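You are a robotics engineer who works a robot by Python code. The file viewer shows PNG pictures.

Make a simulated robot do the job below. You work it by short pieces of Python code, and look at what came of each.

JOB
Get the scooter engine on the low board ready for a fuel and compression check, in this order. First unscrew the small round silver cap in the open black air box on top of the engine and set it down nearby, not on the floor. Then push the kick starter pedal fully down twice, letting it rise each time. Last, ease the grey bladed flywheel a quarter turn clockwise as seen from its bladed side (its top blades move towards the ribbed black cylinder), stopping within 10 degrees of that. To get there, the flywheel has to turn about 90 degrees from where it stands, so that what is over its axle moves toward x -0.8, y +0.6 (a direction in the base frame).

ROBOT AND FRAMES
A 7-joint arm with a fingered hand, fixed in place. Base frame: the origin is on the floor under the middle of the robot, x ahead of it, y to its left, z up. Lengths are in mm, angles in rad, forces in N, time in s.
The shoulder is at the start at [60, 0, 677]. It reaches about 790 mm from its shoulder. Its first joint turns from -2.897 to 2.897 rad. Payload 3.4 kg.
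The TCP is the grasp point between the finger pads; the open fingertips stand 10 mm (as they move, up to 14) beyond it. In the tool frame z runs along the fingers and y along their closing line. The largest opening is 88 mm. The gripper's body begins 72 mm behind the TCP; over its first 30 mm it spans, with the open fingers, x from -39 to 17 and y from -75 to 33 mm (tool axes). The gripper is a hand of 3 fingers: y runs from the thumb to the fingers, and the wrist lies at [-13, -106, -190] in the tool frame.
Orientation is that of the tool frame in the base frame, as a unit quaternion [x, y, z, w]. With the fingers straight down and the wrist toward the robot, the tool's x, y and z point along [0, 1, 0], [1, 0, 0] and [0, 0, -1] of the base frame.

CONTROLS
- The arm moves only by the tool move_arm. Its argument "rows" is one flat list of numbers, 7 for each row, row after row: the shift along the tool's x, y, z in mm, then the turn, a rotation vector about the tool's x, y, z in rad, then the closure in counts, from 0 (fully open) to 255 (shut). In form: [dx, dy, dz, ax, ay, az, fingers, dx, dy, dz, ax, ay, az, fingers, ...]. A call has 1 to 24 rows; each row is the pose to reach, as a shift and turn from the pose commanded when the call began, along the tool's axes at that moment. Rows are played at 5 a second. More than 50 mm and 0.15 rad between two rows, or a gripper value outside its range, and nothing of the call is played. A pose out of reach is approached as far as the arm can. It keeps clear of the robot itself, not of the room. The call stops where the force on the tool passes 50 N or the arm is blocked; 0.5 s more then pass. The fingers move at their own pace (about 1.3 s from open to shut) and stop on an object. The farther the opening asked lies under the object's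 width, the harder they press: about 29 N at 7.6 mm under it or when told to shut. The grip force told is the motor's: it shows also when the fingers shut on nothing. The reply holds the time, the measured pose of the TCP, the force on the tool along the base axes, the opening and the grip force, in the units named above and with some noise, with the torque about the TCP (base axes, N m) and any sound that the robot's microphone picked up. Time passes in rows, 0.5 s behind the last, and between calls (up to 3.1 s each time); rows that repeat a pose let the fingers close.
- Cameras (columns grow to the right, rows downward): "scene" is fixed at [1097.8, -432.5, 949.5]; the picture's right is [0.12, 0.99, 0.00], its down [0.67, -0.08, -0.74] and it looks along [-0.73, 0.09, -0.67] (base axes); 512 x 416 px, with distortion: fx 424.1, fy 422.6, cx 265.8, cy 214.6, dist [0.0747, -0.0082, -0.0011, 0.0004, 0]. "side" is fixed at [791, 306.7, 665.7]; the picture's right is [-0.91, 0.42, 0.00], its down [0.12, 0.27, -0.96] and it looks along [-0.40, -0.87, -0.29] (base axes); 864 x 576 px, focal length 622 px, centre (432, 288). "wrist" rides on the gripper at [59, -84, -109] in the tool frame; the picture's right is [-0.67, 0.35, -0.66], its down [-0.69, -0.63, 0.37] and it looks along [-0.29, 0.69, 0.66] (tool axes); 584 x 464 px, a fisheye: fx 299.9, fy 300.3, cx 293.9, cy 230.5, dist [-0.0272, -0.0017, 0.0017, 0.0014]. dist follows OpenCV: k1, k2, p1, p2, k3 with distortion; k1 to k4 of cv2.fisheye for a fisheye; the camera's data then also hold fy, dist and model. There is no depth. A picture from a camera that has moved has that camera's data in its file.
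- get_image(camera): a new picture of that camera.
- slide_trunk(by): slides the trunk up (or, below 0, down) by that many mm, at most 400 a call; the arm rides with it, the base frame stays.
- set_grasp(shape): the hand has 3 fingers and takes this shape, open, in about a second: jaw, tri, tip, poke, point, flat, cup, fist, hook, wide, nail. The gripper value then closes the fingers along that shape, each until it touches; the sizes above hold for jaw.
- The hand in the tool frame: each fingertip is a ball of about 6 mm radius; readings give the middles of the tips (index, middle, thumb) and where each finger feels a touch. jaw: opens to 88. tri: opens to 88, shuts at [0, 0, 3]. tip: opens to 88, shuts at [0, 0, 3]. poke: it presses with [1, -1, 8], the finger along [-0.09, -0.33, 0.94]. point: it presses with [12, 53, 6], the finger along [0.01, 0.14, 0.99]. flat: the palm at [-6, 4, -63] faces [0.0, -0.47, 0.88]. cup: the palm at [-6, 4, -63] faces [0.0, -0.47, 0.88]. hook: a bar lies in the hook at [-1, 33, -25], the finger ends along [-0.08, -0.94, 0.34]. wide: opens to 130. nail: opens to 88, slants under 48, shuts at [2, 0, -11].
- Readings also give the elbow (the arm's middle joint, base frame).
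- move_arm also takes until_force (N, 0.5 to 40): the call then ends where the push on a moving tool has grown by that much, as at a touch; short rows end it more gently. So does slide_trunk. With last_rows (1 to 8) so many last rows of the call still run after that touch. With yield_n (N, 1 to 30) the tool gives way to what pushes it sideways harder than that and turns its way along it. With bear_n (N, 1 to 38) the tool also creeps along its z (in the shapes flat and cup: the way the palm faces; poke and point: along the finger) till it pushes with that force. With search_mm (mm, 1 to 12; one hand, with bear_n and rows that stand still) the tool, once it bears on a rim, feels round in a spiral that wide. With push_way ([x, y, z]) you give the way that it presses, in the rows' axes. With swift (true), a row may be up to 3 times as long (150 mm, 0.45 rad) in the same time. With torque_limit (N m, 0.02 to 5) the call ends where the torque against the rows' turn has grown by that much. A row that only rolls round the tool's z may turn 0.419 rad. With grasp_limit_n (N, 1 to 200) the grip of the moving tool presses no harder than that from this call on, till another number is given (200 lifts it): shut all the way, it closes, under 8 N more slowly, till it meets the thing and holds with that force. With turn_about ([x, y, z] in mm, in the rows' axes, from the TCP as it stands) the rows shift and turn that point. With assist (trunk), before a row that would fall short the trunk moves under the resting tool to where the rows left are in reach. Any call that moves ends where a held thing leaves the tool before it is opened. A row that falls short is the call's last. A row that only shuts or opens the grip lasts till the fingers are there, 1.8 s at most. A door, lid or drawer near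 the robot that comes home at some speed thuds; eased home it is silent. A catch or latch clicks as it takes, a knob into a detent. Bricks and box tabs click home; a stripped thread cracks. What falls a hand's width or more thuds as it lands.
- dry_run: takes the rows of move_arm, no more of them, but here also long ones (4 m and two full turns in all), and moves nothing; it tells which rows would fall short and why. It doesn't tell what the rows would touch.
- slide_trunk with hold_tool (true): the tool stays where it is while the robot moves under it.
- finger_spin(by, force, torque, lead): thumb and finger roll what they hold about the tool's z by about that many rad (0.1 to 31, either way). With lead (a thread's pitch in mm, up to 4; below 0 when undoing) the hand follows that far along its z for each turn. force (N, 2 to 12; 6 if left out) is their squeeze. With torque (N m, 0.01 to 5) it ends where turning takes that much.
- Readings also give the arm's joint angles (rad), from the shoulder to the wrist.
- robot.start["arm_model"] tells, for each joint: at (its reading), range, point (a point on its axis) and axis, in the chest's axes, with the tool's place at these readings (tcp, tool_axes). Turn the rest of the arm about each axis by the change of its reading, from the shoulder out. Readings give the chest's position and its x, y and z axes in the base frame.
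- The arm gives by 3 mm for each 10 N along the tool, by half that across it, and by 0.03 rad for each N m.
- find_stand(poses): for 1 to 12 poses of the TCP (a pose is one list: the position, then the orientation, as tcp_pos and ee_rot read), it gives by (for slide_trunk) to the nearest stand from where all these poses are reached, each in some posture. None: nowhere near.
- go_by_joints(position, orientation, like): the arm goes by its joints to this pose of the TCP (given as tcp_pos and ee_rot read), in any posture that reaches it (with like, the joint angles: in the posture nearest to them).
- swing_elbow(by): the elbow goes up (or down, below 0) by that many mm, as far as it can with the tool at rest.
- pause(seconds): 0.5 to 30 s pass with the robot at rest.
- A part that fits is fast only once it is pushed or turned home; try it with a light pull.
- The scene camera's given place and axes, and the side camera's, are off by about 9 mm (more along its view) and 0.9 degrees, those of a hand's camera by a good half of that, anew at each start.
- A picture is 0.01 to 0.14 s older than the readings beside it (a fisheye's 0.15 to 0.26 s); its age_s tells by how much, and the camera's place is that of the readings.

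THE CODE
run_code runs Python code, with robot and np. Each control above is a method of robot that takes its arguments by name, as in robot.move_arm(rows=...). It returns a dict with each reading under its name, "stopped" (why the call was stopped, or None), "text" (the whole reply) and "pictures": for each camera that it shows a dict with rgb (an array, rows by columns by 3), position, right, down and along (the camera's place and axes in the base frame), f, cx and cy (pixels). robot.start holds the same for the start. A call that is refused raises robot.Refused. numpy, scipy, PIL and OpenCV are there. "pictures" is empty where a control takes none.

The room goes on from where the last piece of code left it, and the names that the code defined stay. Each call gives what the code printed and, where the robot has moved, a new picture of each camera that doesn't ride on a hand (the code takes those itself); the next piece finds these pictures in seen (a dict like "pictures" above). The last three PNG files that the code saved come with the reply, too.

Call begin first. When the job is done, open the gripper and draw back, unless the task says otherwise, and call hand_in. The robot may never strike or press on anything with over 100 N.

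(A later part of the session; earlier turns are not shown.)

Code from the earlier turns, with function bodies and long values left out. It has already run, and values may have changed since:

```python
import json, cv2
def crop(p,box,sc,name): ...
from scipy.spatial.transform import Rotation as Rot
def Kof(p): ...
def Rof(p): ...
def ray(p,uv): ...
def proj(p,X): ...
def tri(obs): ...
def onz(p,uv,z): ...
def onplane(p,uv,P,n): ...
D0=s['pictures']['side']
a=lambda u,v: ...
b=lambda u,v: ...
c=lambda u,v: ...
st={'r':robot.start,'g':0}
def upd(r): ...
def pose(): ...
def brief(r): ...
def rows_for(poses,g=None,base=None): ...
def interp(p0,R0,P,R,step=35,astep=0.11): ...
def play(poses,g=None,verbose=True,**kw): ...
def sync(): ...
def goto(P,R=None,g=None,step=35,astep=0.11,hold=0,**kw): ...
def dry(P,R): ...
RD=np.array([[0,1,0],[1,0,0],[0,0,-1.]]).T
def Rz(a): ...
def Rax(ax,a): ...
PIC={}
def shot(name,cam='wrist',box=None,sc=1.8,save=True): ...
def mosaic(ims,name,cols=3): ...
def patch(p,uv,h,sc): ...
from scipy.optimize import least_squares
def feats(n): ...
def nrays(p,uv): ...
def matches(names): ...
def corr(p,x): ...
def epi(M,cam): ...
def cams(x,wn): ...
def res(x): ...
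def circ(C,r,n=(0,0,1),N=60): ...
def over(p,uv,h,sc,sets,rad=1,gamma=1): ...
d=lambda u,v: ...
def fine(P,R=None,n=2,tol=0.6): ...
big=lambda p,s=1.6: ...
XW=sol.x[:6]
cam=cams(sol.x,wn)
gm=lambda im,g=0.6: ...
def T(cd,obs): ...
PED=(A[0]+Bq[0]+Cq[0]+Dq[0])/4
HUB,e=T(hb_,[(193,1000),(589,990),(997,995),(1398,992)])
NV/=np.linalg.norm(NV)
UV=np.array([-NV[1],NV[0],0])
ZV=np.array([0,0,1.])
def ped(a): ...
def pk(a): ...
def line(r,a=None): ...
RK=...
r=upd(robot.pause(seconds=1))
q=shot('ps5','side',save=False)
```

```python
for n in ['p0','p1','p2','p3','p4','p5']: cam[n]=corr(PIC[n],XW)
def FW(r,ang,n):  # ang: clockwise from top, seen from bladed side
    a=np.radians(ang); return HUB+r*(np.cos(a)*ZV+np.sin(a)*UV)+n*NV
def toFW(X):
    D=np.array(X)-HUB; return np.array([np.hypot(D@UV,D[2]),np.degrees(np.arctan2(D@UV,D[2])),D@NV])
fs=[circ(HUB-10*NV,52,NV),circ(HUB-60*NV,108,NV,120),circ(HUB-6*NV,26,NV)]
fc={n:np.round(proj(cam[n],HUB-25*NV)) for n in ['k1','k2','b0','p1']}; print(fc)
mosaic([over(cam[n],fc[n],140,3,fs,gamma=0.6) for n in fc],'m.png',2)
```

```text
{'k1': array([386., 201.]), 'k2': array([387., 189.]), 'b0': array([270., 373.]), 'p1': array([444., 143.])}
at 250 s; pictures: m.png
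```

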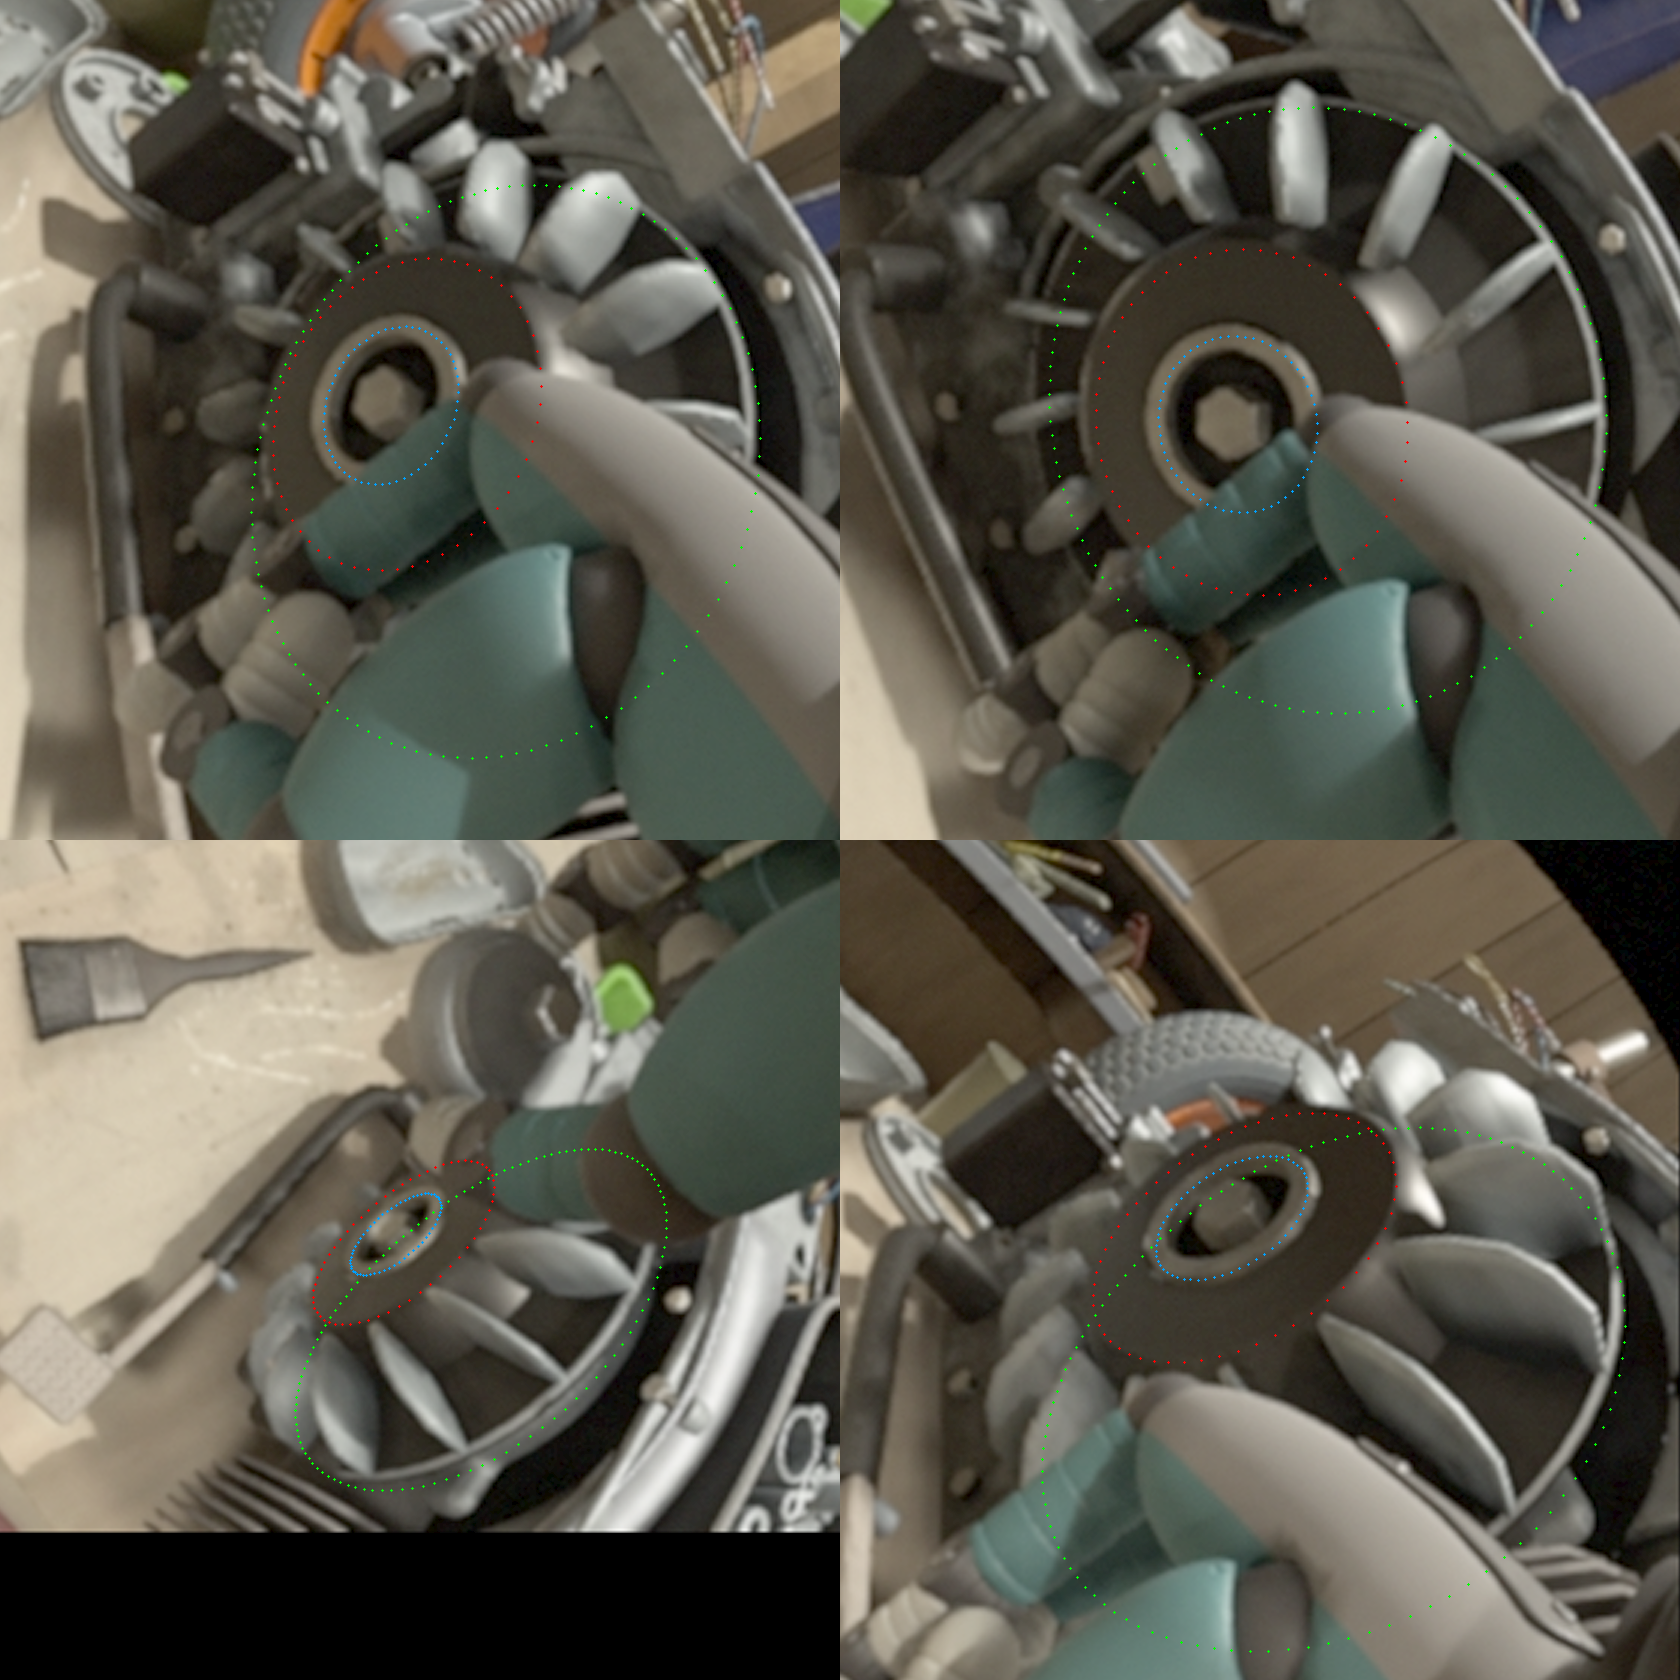

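```python
def T2(obs):
    ks=list(fc); o=[]
    for u,v in obs:
        n=ks[int(u//840)+2*int(v//840)]; o.append((cam[n],fc[n]-140+np.array([u%840,v%840])/3))
    X,e=tri(o); print(toFW(X),X,e); return X
i0=T2([(560,340),(1430,345),(478,1240),(1430,1170)])
i1=T2([(428,1292),(1398,1245)]); i2=T2([(370,1325),(1320,1320)])
o0=T2([(722,285),(1556,256),(640,1287)])
o1=T2([(1596,412),(560,1378),(1605,1355)]); o2=T2([(462,1447),(1512,1510)])
bolt1=T2([(779,289),(1611,238),(678,1300),(1595,1140)])
lb1=T2([(176,420),(979,423)]); lb2=T2([(186,540),(1001,534),(963,1384)])
# side camera calibration
e2=lambda u,v:(400-115+u/3.8,455-115+v/3.8)
pts=[(np.array([459,-456,444.6]),b(596,70)),(HUB,e2(305,403)),(PED,e2(724,727)),(bolt1,b(474,265)),(lb1,e2(173,637)),(lb2,e2(325,658)),(i1,e2(405,268)),(i2,e2(463,328)),(o1,e2(465,88)),(o2,e2(576,172)),(i0,e2(328,232))]
def rs(x): return np.r_[np.concatenate([proj(corr(D0,x),X)-np.array(u) for X,u in pts])/0.8,x[:3]/9,x[3:]/0.016]
so=least_squares(rs,np.zeros(6),x_scale=[1,1,1,.002,.002,.002],loss='soft_l1'); XS=so.x; print(XS[:3],np.degrees(XS[3:]),(so.fun[:-6]*.8).reshape(-1,2))
DC=corr(D0,XS)
```

```text
[ 59.82   5.39 -15.29] [ 567.19 -361.93  306.75] [2.65 2.54 7.17 9.02]
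[ 45.87  37.56 -20.  ] [ 546.31 -352.68  283.56] [4.22 4.22]
[ 43.95  81.73 -20.26] [ 533.56 -343.8   253.52] [0.07 0.07]
[108.33  -3.21 -51.52] [ 555.46 -398.15  355.36] [2.78 2.21 1.3 ]
[ 97.57  26.5  -70.52] [ 504.12 -384.53  334.52] [ 7.94 13.25 13.38]
[ 78.59  66.28 -82.97] [ 473.8  -378.02  278.82] [6.03 6.03]
[126.59  -0.65 -56.36] [ 548.88 -399.37  373.79] [0.36 0.7  0.44 0.62]
[ 111.54 -154.9   -17.08] [ 609.07 -394.36  146.19] [2.32 2.32]
[100.74 179.86  -8.38] [ 575.59 -359.47  146.46] [8.73 5.69 3.74]
[-0.71  8.41  1.53] [-0.63  0.   -0.11] [[ 0.12 -0.27]
 [ 0.29  1.41]
 [ 0.82 -0.19]
 [-0.99 -1.35]
 [ 7.1  -3.23]
 [-0.45 -0.63]
 [-0.83  5.17]
 [-3.64 11.84]
 [ 4.07  0.1 ]
 [-1.89 14.45]
 [ 0.66 -2.02]]
at 250 s; pictures: none, as the robot has not moved
```

```python
i0=T2([(560,340),(1430,345),(478,1240),(1398,1245)])
i1=T2([(428,1292),(1320,1320)])
o0=T2([(722,285),(1556,256),(640,1287),(1605,1350)])
o1=T2([(1596,412),(560,1378),(1512,1510)])
lb2=T2([(186,540),(1001,534)])
pts=[(np.array([459,-456,444.6]),b(596,70)),(HUB,e2(305,403)),(PED,e2(724,727)),(bolt1,b(474,265)),(i1,e2(405,268)),(o1,e2(465,88)),(o0,e2(331,52)),(i0,e2(328,232))]
so=least_squares(rs,np.zeros(6),x_scale=[1,1,1,.002,.002,.002],loss='soft_l1'); XS=so.x; print(XS[:3],np.degrees(XS[3:]),(so.fun[:-6]*.8).reshape(-1,2))
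DC=corr(D0,XS)
```

```text
[ 50.12   1.19 -28.57] [ 563.13 -375.38  297.31] [ 7.24  9.65 13.94 17.02]
[ 15.33  67.58 -38.6 ] [ 546.61 -375.83  253.05] [4.58 4.58]
[101.13  -3.53 -85.26] [ 535.85 -425.61  348.14] [20.15  6.01 22.36 40.56]
[ 75.14  33.34 -99.43] [ 489.03 -409.29  309.98] [31.23 25.26 34.45]
[ 134.79 -175.1   -46.09] [ 563.06 -396.93  112.9 ] [0.38 0.38]
[-2.14 -4.14 -2.01] [ 0.19 -0.14 -0.02] [[-0.26 -0.08]
 [ 0.22  1.12]
 [-0.29 -0.88]
 [-1.14 -0.84]
 [-7.24 18.19]
 [ 6.96  8.1 ]
 [ 5.08 -6.97]
 [ 0.23 -0.18]]
at 250 s; pictures: none, as the robot has not moved
```

```python
pts=[(np.array([459,-456,444.6]),b(596,70)),(HUB,e2(305,403)),(PED,e2(724,727)),(bolt1,b(474,265)),(lb2,e2(325,658))]
so=least_squares(rs,np.zeros(6),x_scale=[1,1,1,.002,.002,.002],loss='soft_l1'); XS=so.x; print(XS[:3],np.degrees(XS[3:]),(so.fun[:-6]*.8).reshape(-1,2))
DC=corr(D0,XS)
def uvf(u,v):
    ks=list(fc);n=ks[int(u//840)+2*int(v//840)];return cam[n],fc[n]-140+np.array([u%840,v%840])/3
inner={-2:(178,268),-1:(248,236),0:(328,232),1:(405,268),2:(463,328),3:(493,403),4:(480,478),5:(440,530)}
outer={-1:(203,74),0:(331,52),1:(465,88),2:(576,172),3:(636,292),4:(638,418)}
def fitb(sidepts,extra,x0):
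    def f(x):
        o=[proj(DC,FW(x[0],x[1]+k*360/14,x[2]))-e2(*uv) for k,uv in sidepts.items()]
        o+=[proj(uvf(*uv)[0],FW(x[0],x[1]+k*360/14,x[2]))-uvf(*uv)[1] for k,uv in extra]
        return np.concatenate(o)
    s_=least_squares(f,x0,loss='soft_l1'); print(s_.x,s_.fun.reshape(-1,2).round(1).tolist()); return s_.x
BI=fitb(inner,[(0,(1430,345)),(0,(560,340))],[58,5,-15])
BO=fitb(outer,[(0,(1556,256)),(1,(1596,412)),(0,(722,285))],[108,-3,-50])
def blades(a0):
    return [np.array([FW(B[0],B[1]+a0+k*360/14,B[2]) for k in range(14)]) for B in (BI,BO)]
ims=[over(cam[n],fc[n],140,3,blades(0),gamma=0.6,rad=3) for n in ['k2','b0','p1']]+[over(DC,(375,435),105,4,blades(0),gamma=0.6,rad=3)]
mosaic(ims,'m.png',2)
```

```text
[-0.57 -4.35 -1.83] [0.19 0.03 0.1 ] [[ 0.49  0.06]
 [ 0.5   1.15]
 [-0.25 -0.49]
 [-0.61 -0.78]
 [-0.08  0.29]]
[62.4   6.95 -4.66] [[0.5, -0.1], [-0.4, -0.4], [-0.1, 0.6], [0.3, 0.0], [0.6, 0.2], [-0.1, -0.1], [0.9, -0.8], [0.1, 0.2], [-1.5, 2.5], [0.4, -2.0]]
[106.53  -2.03 -48.53] [[-0.5, 0.2], [-0.5, 0.1], [-0.4, -0.0], [-0.2, 0.7], [0.7, 0.2], [1.0, -0.5], [0.0, 0.4], [1.5, -0.0], [-1.1, 4.3]]
at 250 s; pictures: m.png
```

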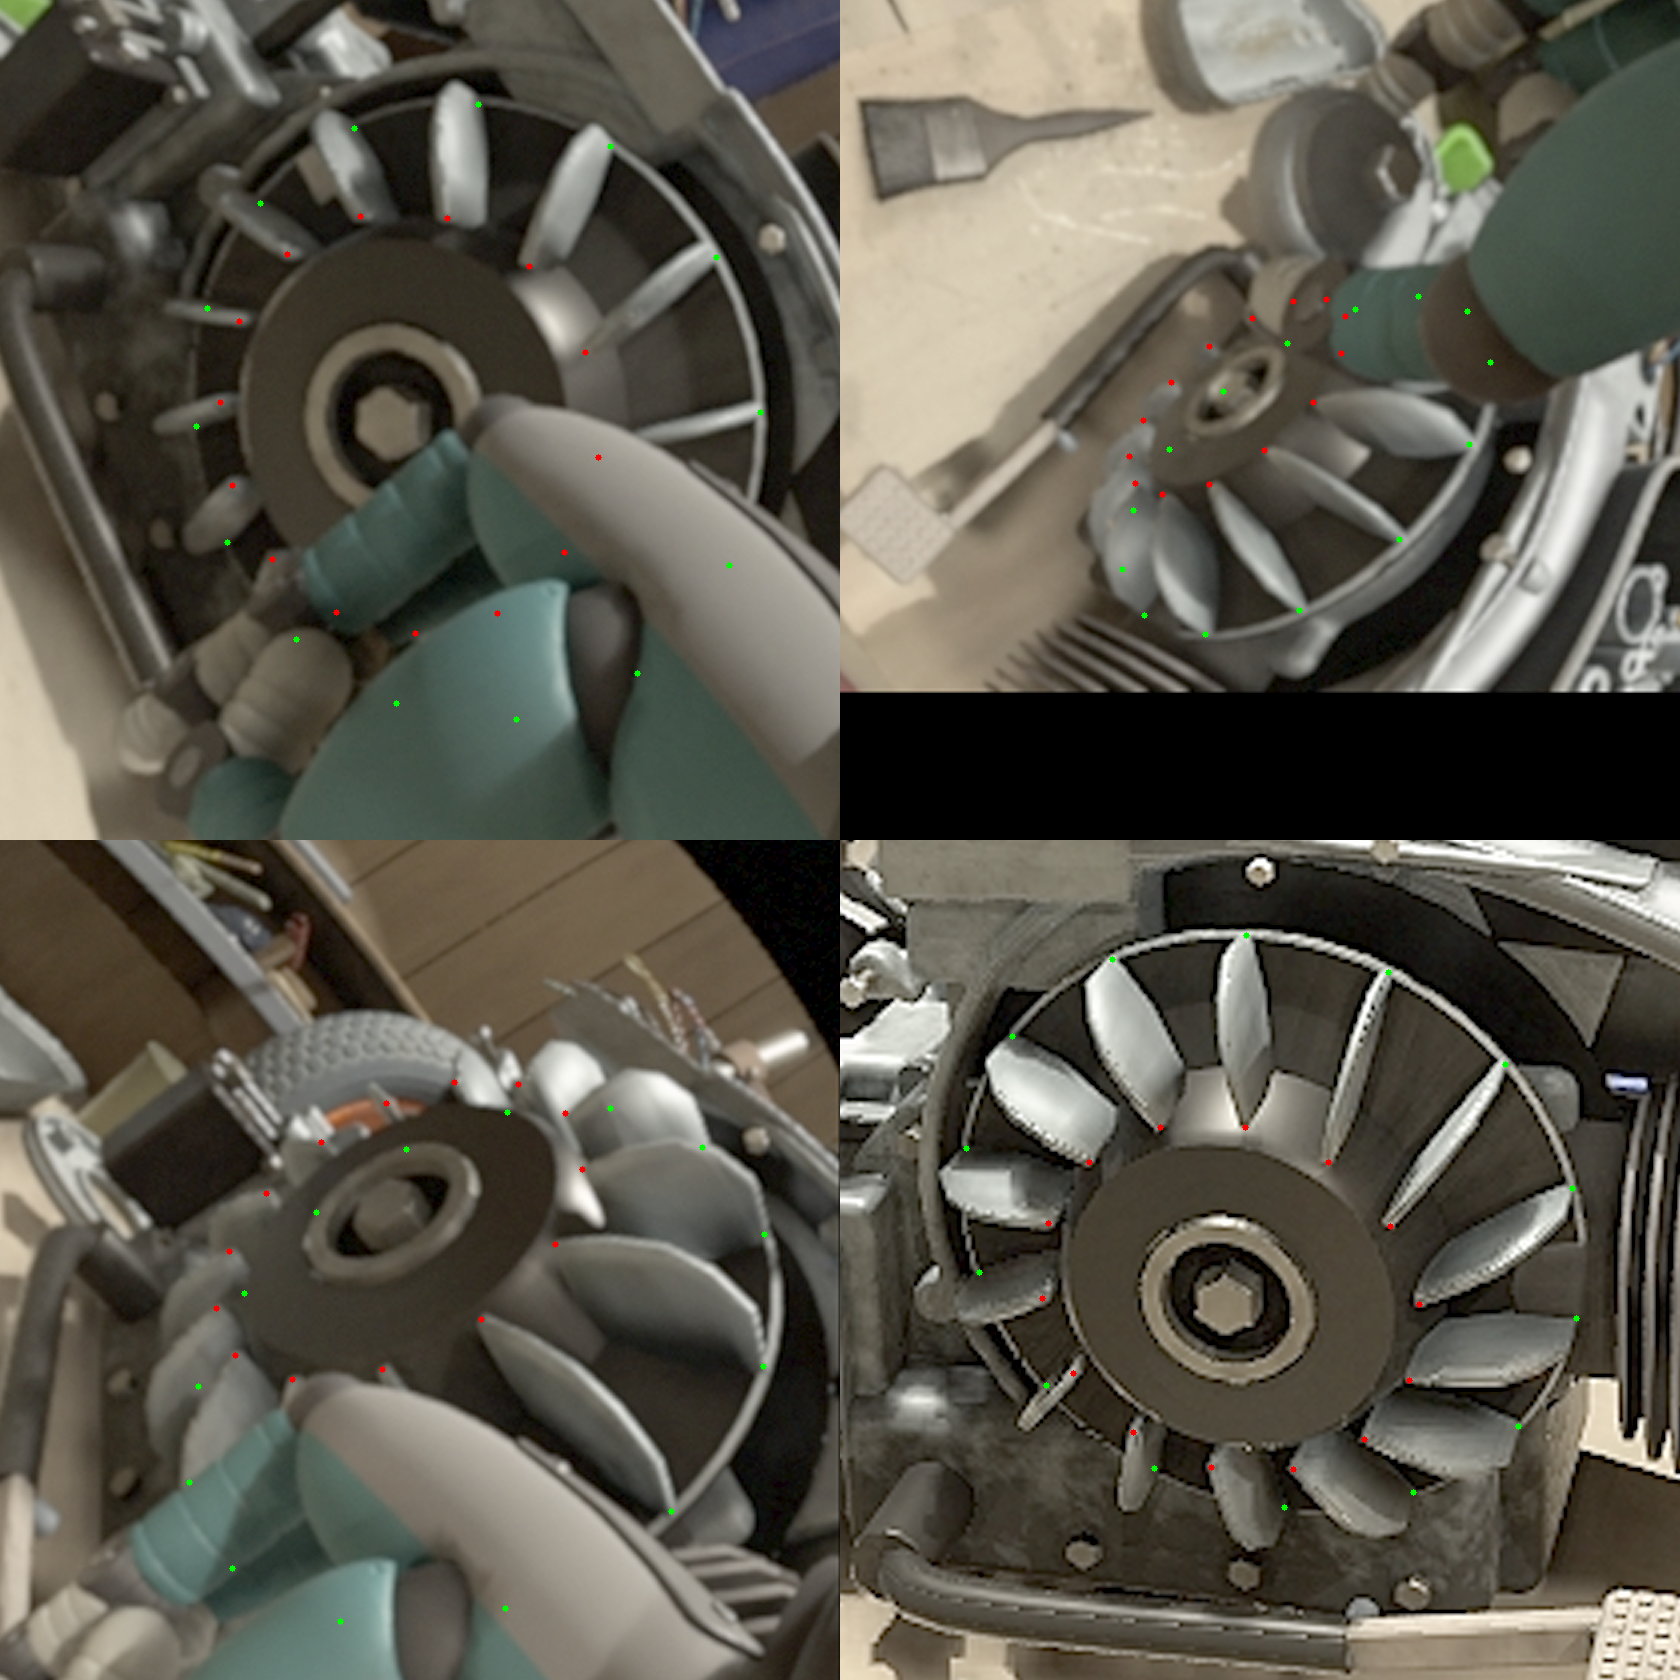

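```python
sync()
r=goto([545,-170,320],Rz(-50)@RD,step=25,hold=1)
r=upd(robot.set_grasp(shape='point')); st['g']=0
r=play([(st['cp'],st['cR'])]*4,g=0); print(r['fingertips'])
tipl=np.array(r['fingertips'][0])
def RF(th,tilt=8):
    a=np.radians(th); rad=np.cos(a)*ZV+np.sin(a)*UV
    y=-rad; z=-NV; R=np.array([np.cross(y,z),y,z]).T
    return R@Rax([1,0,0],tilt)
def PF(r_,ang,n,R): return FW(r_,ang,n)-R@tipl
def quat(R): return [float(x) for x in Rot.from_matrix(R).as_quat()]
for th,ang in [(35,-8),(40,18),(60,60),(80,90),(90,112)]:
    R=RF(th); P=PF(88,ang,-24,R)
    print(th,ang,'wrist',P+R@[-13,-106,-190],'thumb n',toFW(P+R@[10,-10,-10]),'cam',P+R@[59,-84,-109]); dry(P,R)
```

```text
{'stopped': None, 'time_s': 251.9, 'tcp_pos': [545.5, -168.2, 321.5], 'ee_rot': [0.939, 0.344, 0.001, 0.0], 'contact_force': [-1.0, -0.5, 0.3], 'torque': [-0.02, 0.03, 0.03], 'finger_gap': 0.1, 'finger_force': 0.1, 'joint angles': [-0.377, 0.826, -0.763, 1.761, 0.374, 0.236, 0.464], 'elbow': [262.1, 56.4, 694.9]}
{'stopped': None, 'time_s': 254.4, 'tcp_pos': [545.3, -168.4, 321.5], 'ee_rot': [0.939, 0.344, 0.001, 0.0], 'contact_force': [0.3, -0.7, 0.2], 'torque': [0.01, -0.01, -0.02], 'finger_gap': 80.6, 'finger_force': 0.1, 'joint angles': [-0.377, 0.826, -0.763, 1.763, 0.374, 0.236, 0.464], 'elbow': [262.1, 56.4, 694.9]}
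[[10.7, 52.2, 0.1], [-8.5, -5.2, -48.2], [14.9, 25.9, -21.9]]
35 -8 wrist [ 654.77 -176.58  454.59] thumb n [138.56   9.01  -5.34] cam [ 563.11 -213.14  404.69]
would fall short: row 3, 4, 5 (row 3: the arm is stretched; short by 5.0 mm and 0.035 rad; no clear posture reaches the last pose from here; it does with the tool turned by [0.105, -0.017, 0.506] rad about the base axes; with assist the robot looks for a place from which the rows are in reach)
fingertips at the last pose, as now bent (base frame): [[576.0, -379.0, 335.0], [598.0, -326.0, 388.0], [578.0, -349.0, 351.0]]
40 18 wrist [ 614.45 -147.5   445.87] thumb n [145.72  26.64  -5.34] cam [ 526.48 -186.72  391.54]
would fall short: row 5 (row 5: the arm is stretched; short by 18.0 mm and 0.192 rad; no clear posture reaches the last pose from here; it does with the tool turned by [0.035, 0.0, 0.262] rad about the base axes; with assist the robot looks for a place from which the rows are in reach)
fingertips at the last pose, as now bent (base frame): [[544.0, -356.0, 331.0], [562.0, -301.0, 383.0], [545.0, -325.0, 346.0]]
60 60 wrist [546.01 -98.13 376.83] thumb n [148.19  59.73  -5.34] cam [ 475.48 -149.93  309.22]
every row is in reach
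fingertips at the last pose, as now bent (base frame): [[505.0, -327.0, 291.0], [509.0, -262.0, 334.0], [502.0, -294.0, 300.0]]
80 90 wrist [517.63 -77.66 293.15] thumb n [147.57  85.67  -5.34] cam [ 467.17 -143.94  220.42]
every row is in reach
fingertips at the last pose, as now bent (base frame): [[495.0, -320.0, 247.0], [490.0, -248.0, 275.0], [491.0, -286.0, 248.0]]
90 112 wrist [517.89 -77.84 237.94] thumb n [145.41 102.82  -5.34] cam [ 477.7  -151.53  165.94]
every row is in reach
fingertips at the last pose, as now bent (base frame): [[501.0, -324.0, 214.0], [492.0, -249.0, 234.0], [497.0, -290.0, 211.0]]
at 254 s; pictures: scene, side
```

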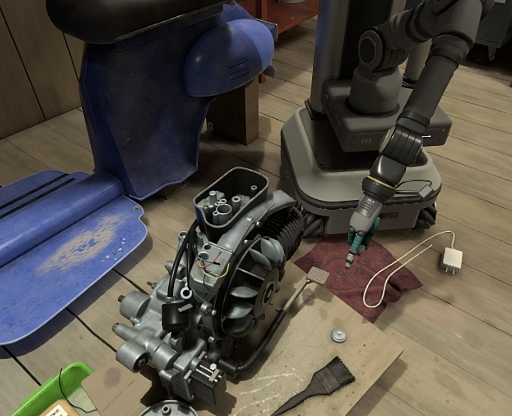

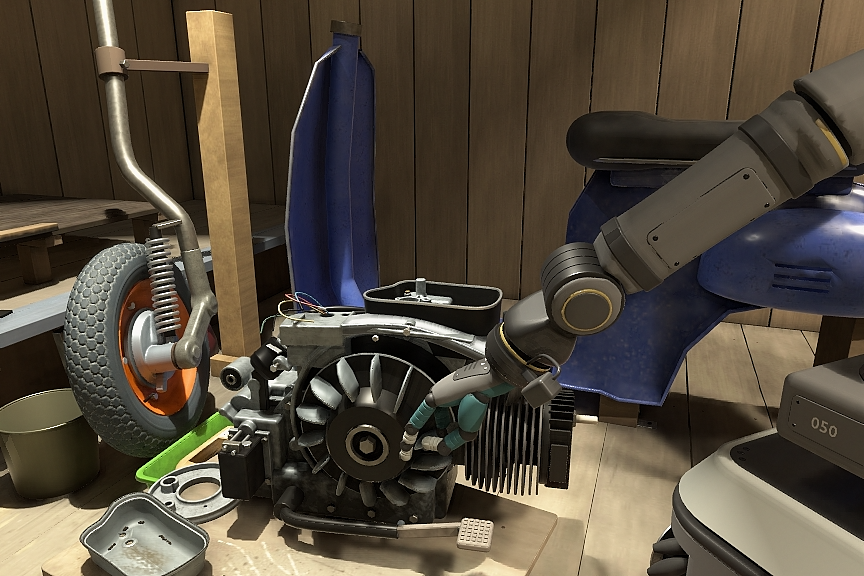

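```python
r=upd(robot.pause(seconds=1.5)); print(r['text'])
q=shot('f0','side',save=False); qc=corr(q,XS); P,R=pose()
grid=np.array([P+R@[10,y,z] for y in range(-40,61,20) for z in range(-60,11,10)])
tips=np.array([P+R@np.array(t) for t in r['fingertips']])
w=shot('f0w',save=False); wc=corr(w,XW)
mosaic([over(qc,(450,420),55,8,[grid,tips],rad=2,gamma=.7),over(wc,(350,270),110,4,[tips],rad=3,gamma=.7)],'m.png',2)
```

```text
time_s: 255.9
tcp_pos: [545.3, -168.4, 321.5]
ee_rot: [0.939, 0.344, 0.001, 0.0]
contact_force: [-0.4, 0.1, 1.0]
mean force: [0.11, 0.05, 0.0]
torque: [0.0, -0.01, 0.01]
finger_gap: 80.6
finger_force: 0.1
shape: point
fingertips: [[10.7, 52.2, 0.1], [-8.5, -5.2, -48.2], [14.9, 25.9, -21.9]]
joint angles: [-0.377, 0.826, -0.763, 1.763, 0.374, 0.236, 0.464]
elbow: [262.1, 56.4, 694.9]
trunk travel left (down, up): [-10.0, 580.0]
chest position: [-0.2, 1.3, 536.4]
chest axes: [[1.0, 0.0, 0.0], [0.0, 1.0, -0.0005], [0.0, 0.0005, 1.0]]
at 256 s; pictures: scene, side, m.png
```

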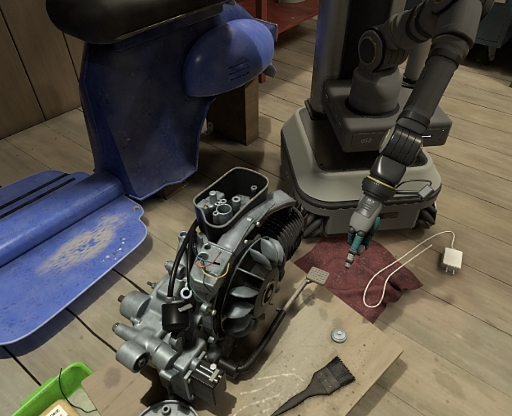

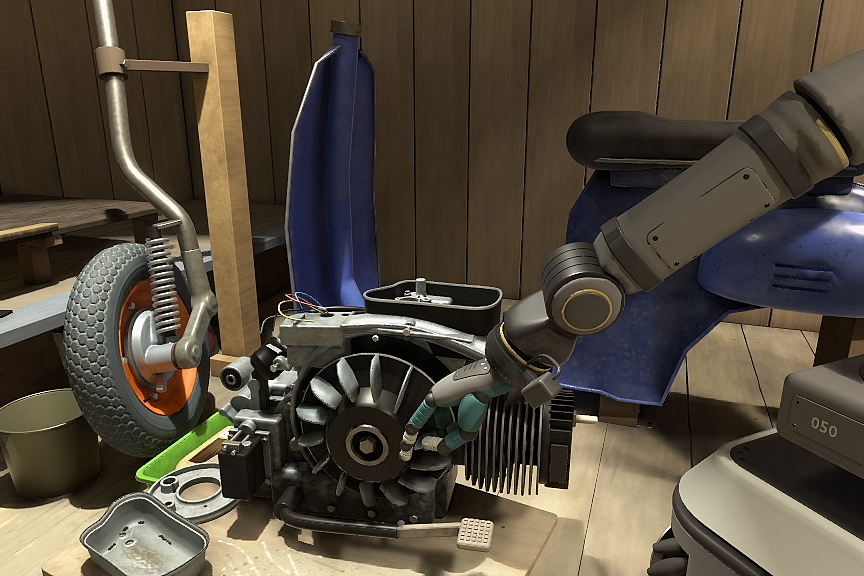

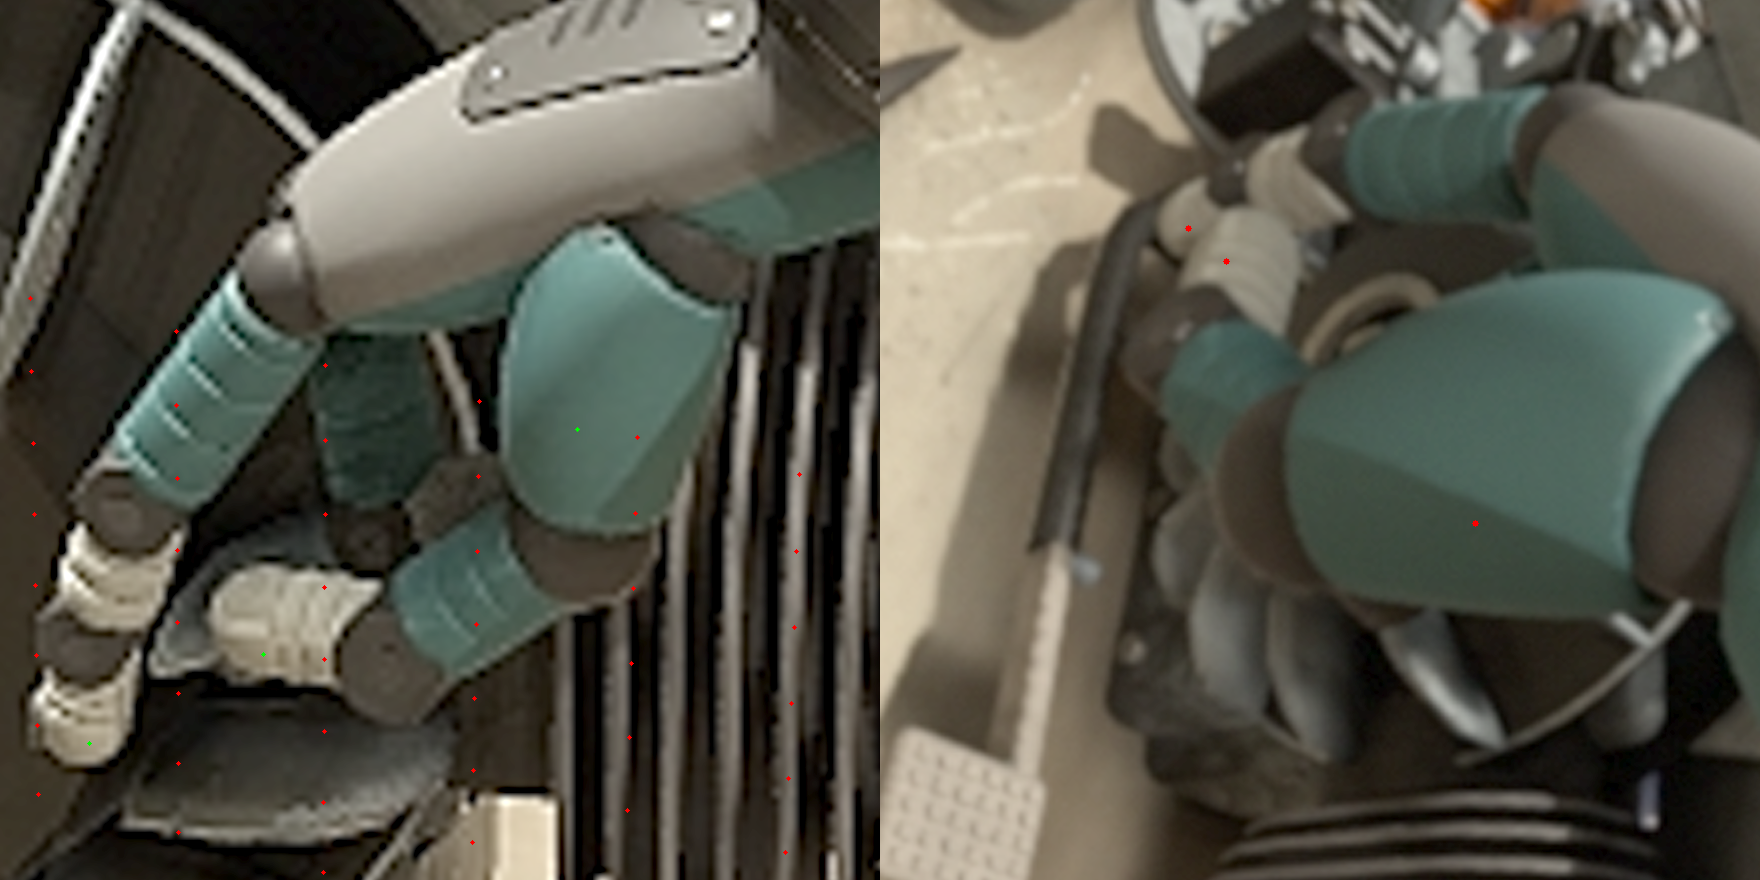

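```python
def TH(ang): return 52+(ang-18)*0.33
def FP(ang,n,r_=86):
    R=RF(TH(ang),0); return PF(r_,ang,n,R),R
ok=True
for ang,n in [(18,40),(18,-24),(50,-24),(80,-24)]:
    r=dry(*FP(ang,n)); ok&='every row is in reach' in r['text']
if ok:
    sync()
    P,R=FP(30,90); r=goto(P,R,step=25,astep=0.1,hold=1)
    P,R=FP(19,15); r=goto(P,R,step=15,hold=2,until_force=5); line(r); print(toFW(pose()[0]+pose()[1]@np.array(r['fingertips'][0])))
def look(a0,name):
    q=corr(shot(name+'s','side',save=False),XS); w=corr(shot(name+'w',save=False),XW)
    P,R=pose(); tip=P+R@np.array(st['r']['fingertips'][0])
    mosaic([over(q,(380,430),105,4,blades(a0)+[tip],rad=2,gamma=.6),over(w,np.round(proj(w,FW(40,40,-20))),140,3,blades(a0)+[tip],rad=2,gamma=.6)],'m.png',2)
look(3,'f1')
```

```text
every row is in reach
fingertips at the last pose, as now bent (base frame): [[582.0, -304.0, 330.0], [582.0, -246.0, 381.0], [576.0, -273.0, 343.0]]
every row is in reach
fingertips at the last pose, as now bent (base frame): [[545.0, -356.0, 329.0], [545.0, -298.0, 380.0], [539.0, -325.0, 342.0]]
every row is in reach
fingertips at the last pose, as now bent (base frame): [[513.0, -333.0, 303.0], [506.0, -270.0, 347.0], [506.0, -301.0, 311.0]]
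every row is in reach
fingertips at the last pose, as now bent (base frame): [[498.0, -322.0, 262.0], [486.0, -254.0, 298.0], [490.0, -289.0, 267.0]]
{'stopped': None, 'time_s': 260.4, 'tcp_pos': [566.4, -232.6, 358.6], 'ee_rot': [-0.508, -0.492, 0.696, -0.12], 'contact_force': [0.4, 0.6, 0.0], 'torque': [0.03, 0.0, -0.01], 'finger_gap': 80.6, 'finger_force': 0.1, 'joint angles': [-0.211, 1.562, -0.925, 0.616, -0.293, 1.25, -0.232], 'elbow': [319.8, 27.2, 518.0]}
{'stopped': None, 'time_s': 264.0, 'tcp_pos': [536.8, -305.6, 367.5], 'ee_rot': [-0.493, -0.507, 0.7, -0.101], 'contact_force': [-0.4, 0.2, -0.6], 'torque': [-0.02, -0.04, 0.01], 'finger_gap': 80.6, 'finger_force': 0.0, 'joint angles': [-0.183, 1.454, -0.927, 0.88, -0.321, 1.021, -0.305], 'elbow': [320.5, 20.6, 546.2]}
None tcp [ 536.8 -305.6  367.5] tip [ 564.93 -326.15  327.18] F [-0.2, -0.07, -0.03] ft [10.7, 52.2, 0.1] touch None stop None []
[84.86 19.54 12.4 ]
at 264 s; pictures: scene, side, m.png
```

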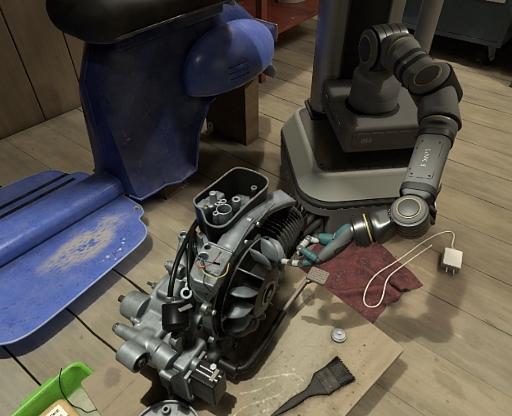

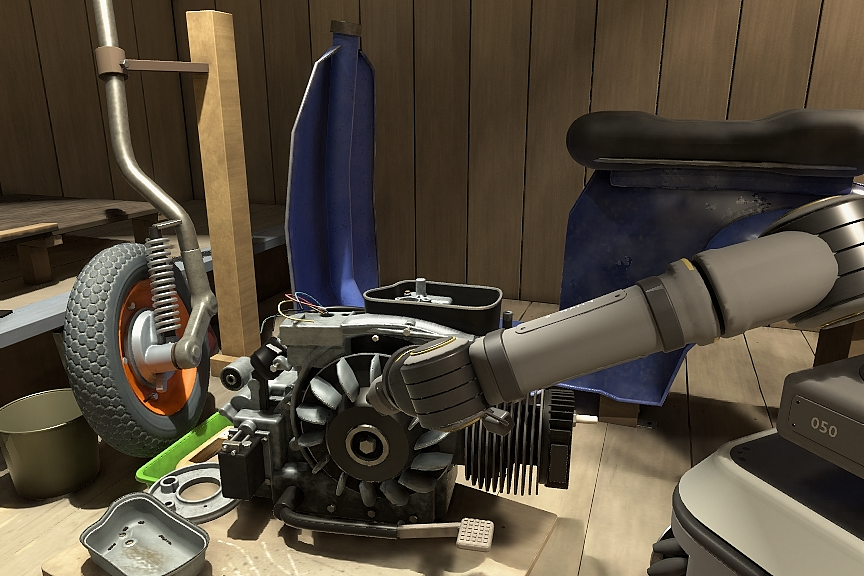

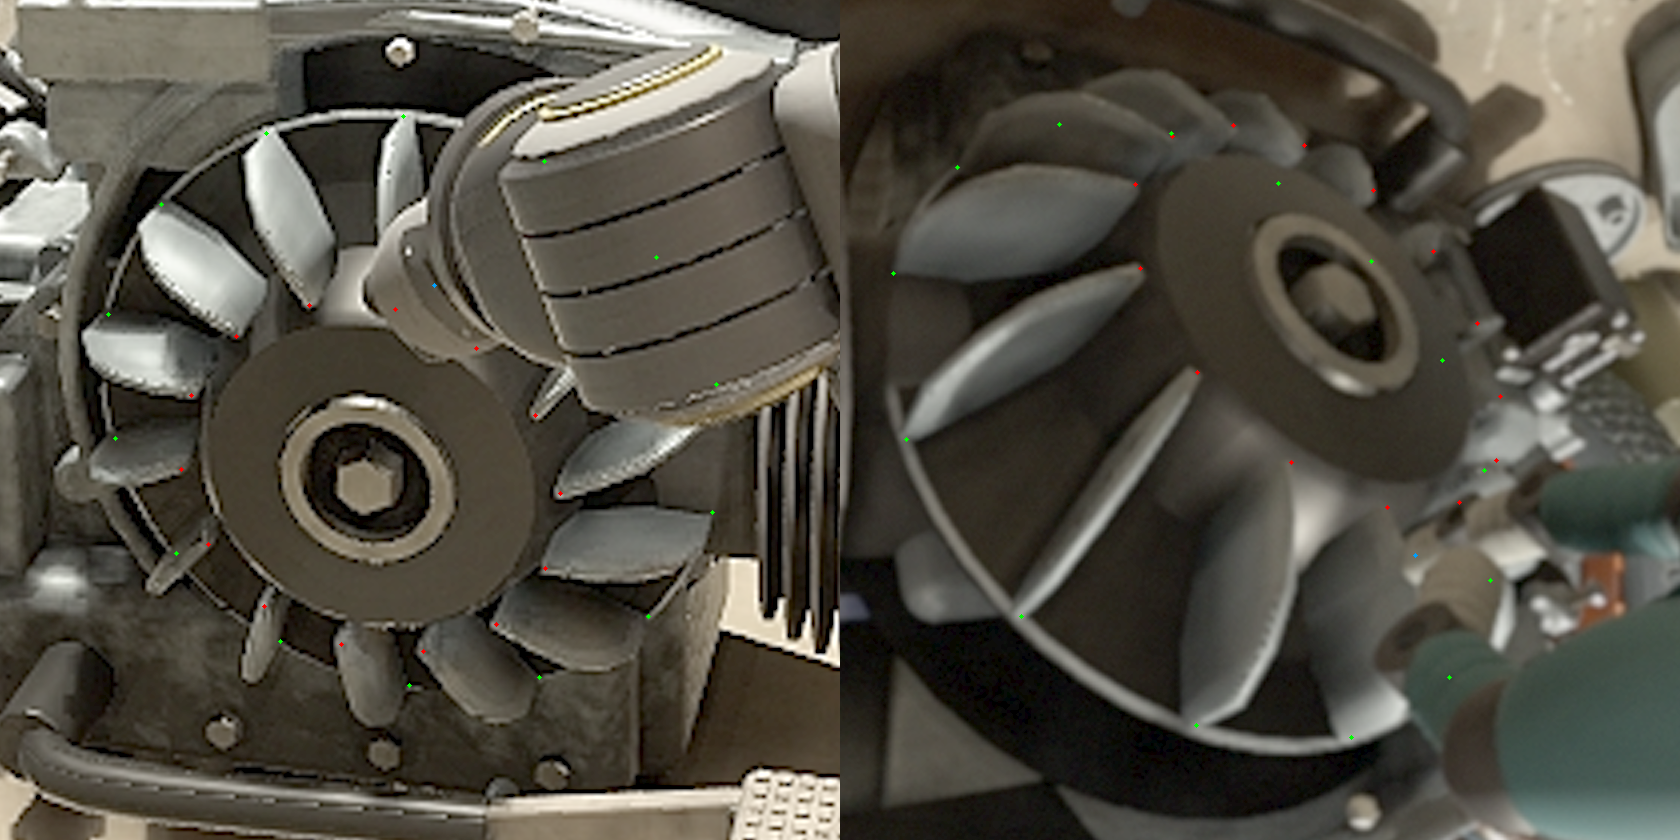

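```python
def prof(img,angs,r_=82,n=-12):
    g=cv2.GaussianBlur(cv2.cvtColor(np.asarray(img).astype(np.uint8),cv2.COLOR_RGB2GRAY).astype(np.float32),(0,0),0.7)
    out=[]
    for rr,nn_ in [(70,-8),(80,-10),(90,-15),(98,-22)]:
        uv=proj(DC,np.array([FW(rr,a_,nn_) for a_ in angs])).astype(np.float32)
        out.append(np.log(10+cv2.remap(g,uv[:,:1].copy(),uv[:,1:].copy(),cv2.INTER_LINEAR)[:,0]))
    return np.array(out)
AN=np.arange(-102.86,-25.72,0.25)
def phase(img):
    p_=prof(img,AN); p_=p_-p_.mean(1,keepdims=True)
    return np.sum(p_*np.hanning(len(AN))*np.exp(1j*np.radians(AN)*14),1)
ph0=phase(D0['rgb'])
def wheel(img): return np.degrees(np.angle(np.sum(phase(img)*np.conj(ph0))))/14 % (360/14)
print([round(wheel(PIC[n]['rgb']),2) for n in ['vs0','ps3','ps4','ps5','f1s']])
def fline(r,a_=None):
    P,R=pose(); tip=P+R@np.array(r['fingertips'][0]); F=np.array(r.get('mean force',r['contact_force']))
    w=wheel(shot('tmp','side',save=False)['rgb'])
    print(a_,'tip',toFW(tip),'F(u,z,n)',np.array([F@UV,F[2],F@NV]),'touch',r.get('touch'),'wheel mod',round(w,1),r['stopped'],r.get('heard'))
r=goto(*FP(19,-22),step=5,hold=1,until_force=4,verbose=False); fline(r)
if not r['stopped']:
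    for a_ in [23,27,31,35]:
        r=goto(*FP(a_,-22),step=2,hold=2,until_force=10,verbose=False); fline(r,a_)
        if r['stopped']: break
look(wheel(PIC['tmp']['rgb']),'f2')
```

```text
[np.float64(0.01), np.float64(0.74), np.float64(3.95), np.float64(3.97), np.float64(3.97)]
None tip [ 85.17  19.91 -24.17] F(u,z,n) [ 0.46 -1.3  -0.21] touch None wheel mod 4.0 None None
23 tip [ 86.75  22.86 -23.96] F(u,z,n) [ 0.3  -0.15  0.03] touch None wheel mod 4.0 None None
27 tip [ 83.06  26.39 -23.25] F(u,z,n) [-0.9   0.89  0.01] touch [[15.3, 47.1, -14.4], None, None] wheel mod 5.3 None None
31 tip [ 83.21  32.46 -23.92] F(u,z,n) [-1.81  0.59  0.49] touch [[15.2, 48.0, -14.0], None, None] wheel mod 9.1 None None
35 tip [ 86.99  36.72 -24.25] F(u,z,n) [-1.92  0.11  0.09] touch [[16.2, 48.2, -13.8], None, None] wheel mod 12.9 None None
at 272 s; pictures: scene, side, m.png
```

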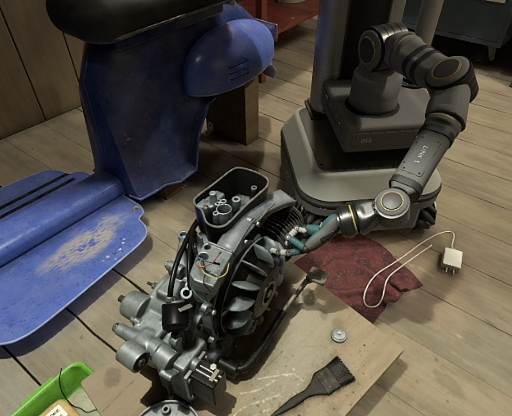

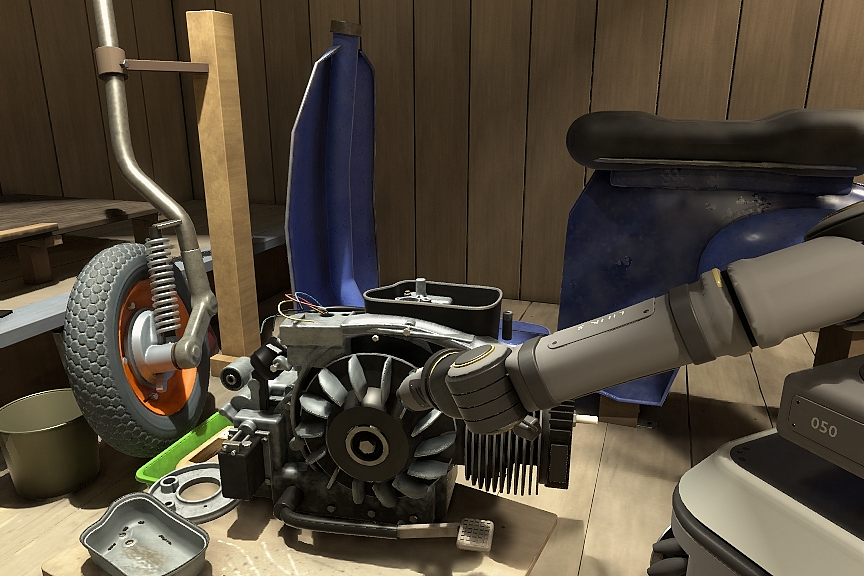

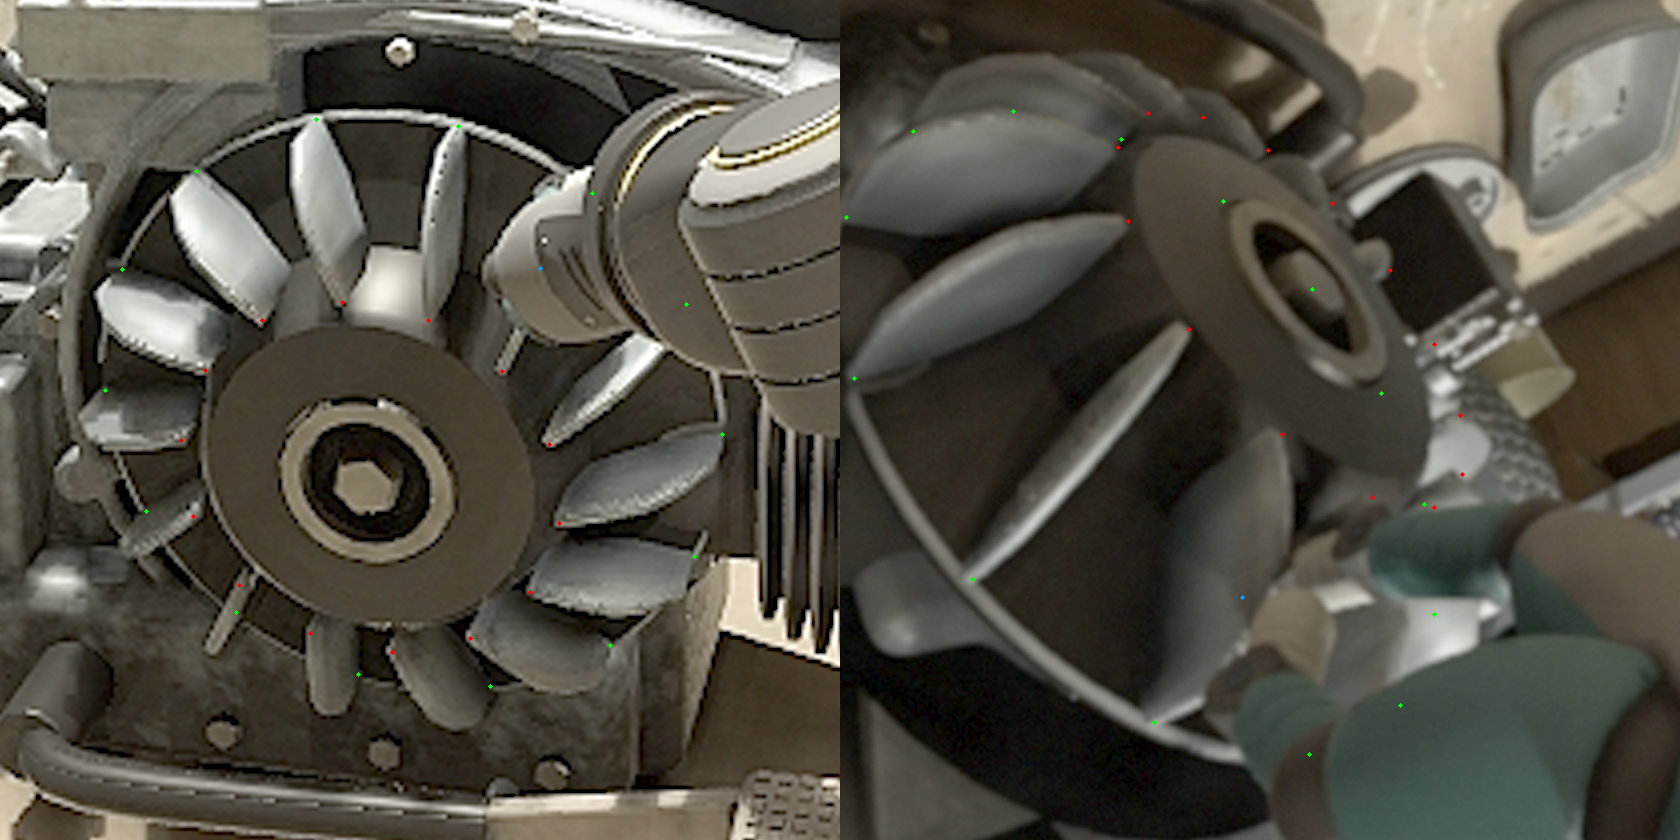

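```python
def arc(a0,a1,n=-22,da=1.3,hold=2,**kw):
    N=max(1,int(np.ceil(abs(a1-a0)/da))); ps=[FP(a0+(a1-a0)*i/N,n) for i in range(1,N+1)]
    return play(ps+[ps[-1]]*hold,verbose=False,**kw)
prev=35
for a_ in [43,51,59,67,75]:
    r=arc(prev,a_,until_force=10); fline(r,a_); prev=a_
    if r['stopped']: break
look(wheel(PIC['tmp']['rgb']),'f3')
```

```text
43 tip [ 87.28  42.73 -23.54] F(u,z,n) [-1.43  0.67  0.22] touch [[16.4, 48.2, -13.5], None, None] wheel mod 21.3 None None
51 tip [ 83.39  52.03 -21.99] F(u,z,n) [-1.15  0.41 -0.4 ] touch [[17.3, 49.1, -13.4], None, None] wheel mod 3.8 None None
59 tip [ 83.35  60.17 -22.77] F(u,z,n) [-0.88  1.16  0.32] touch [[16.8, 48.8, -13.4], None, None] wheel mod 10.7 None None
67 tip [ 86.11  67.81 -22.74] F(u,z,n) [-0.94  1.22  0.2 ] touch [[17.4, 48.9, -13.8], None, None] wheel mod 18.0 None None
75 tip [ 86.26  76.45 -24.2 ] F(u,z,n) [-0.99  1.08 -0.02] touch [[17.2, 50.4, -14.4], None, None] wheel mod 1.1 None None
at 283 s; pictures: scene, side, m.png
```

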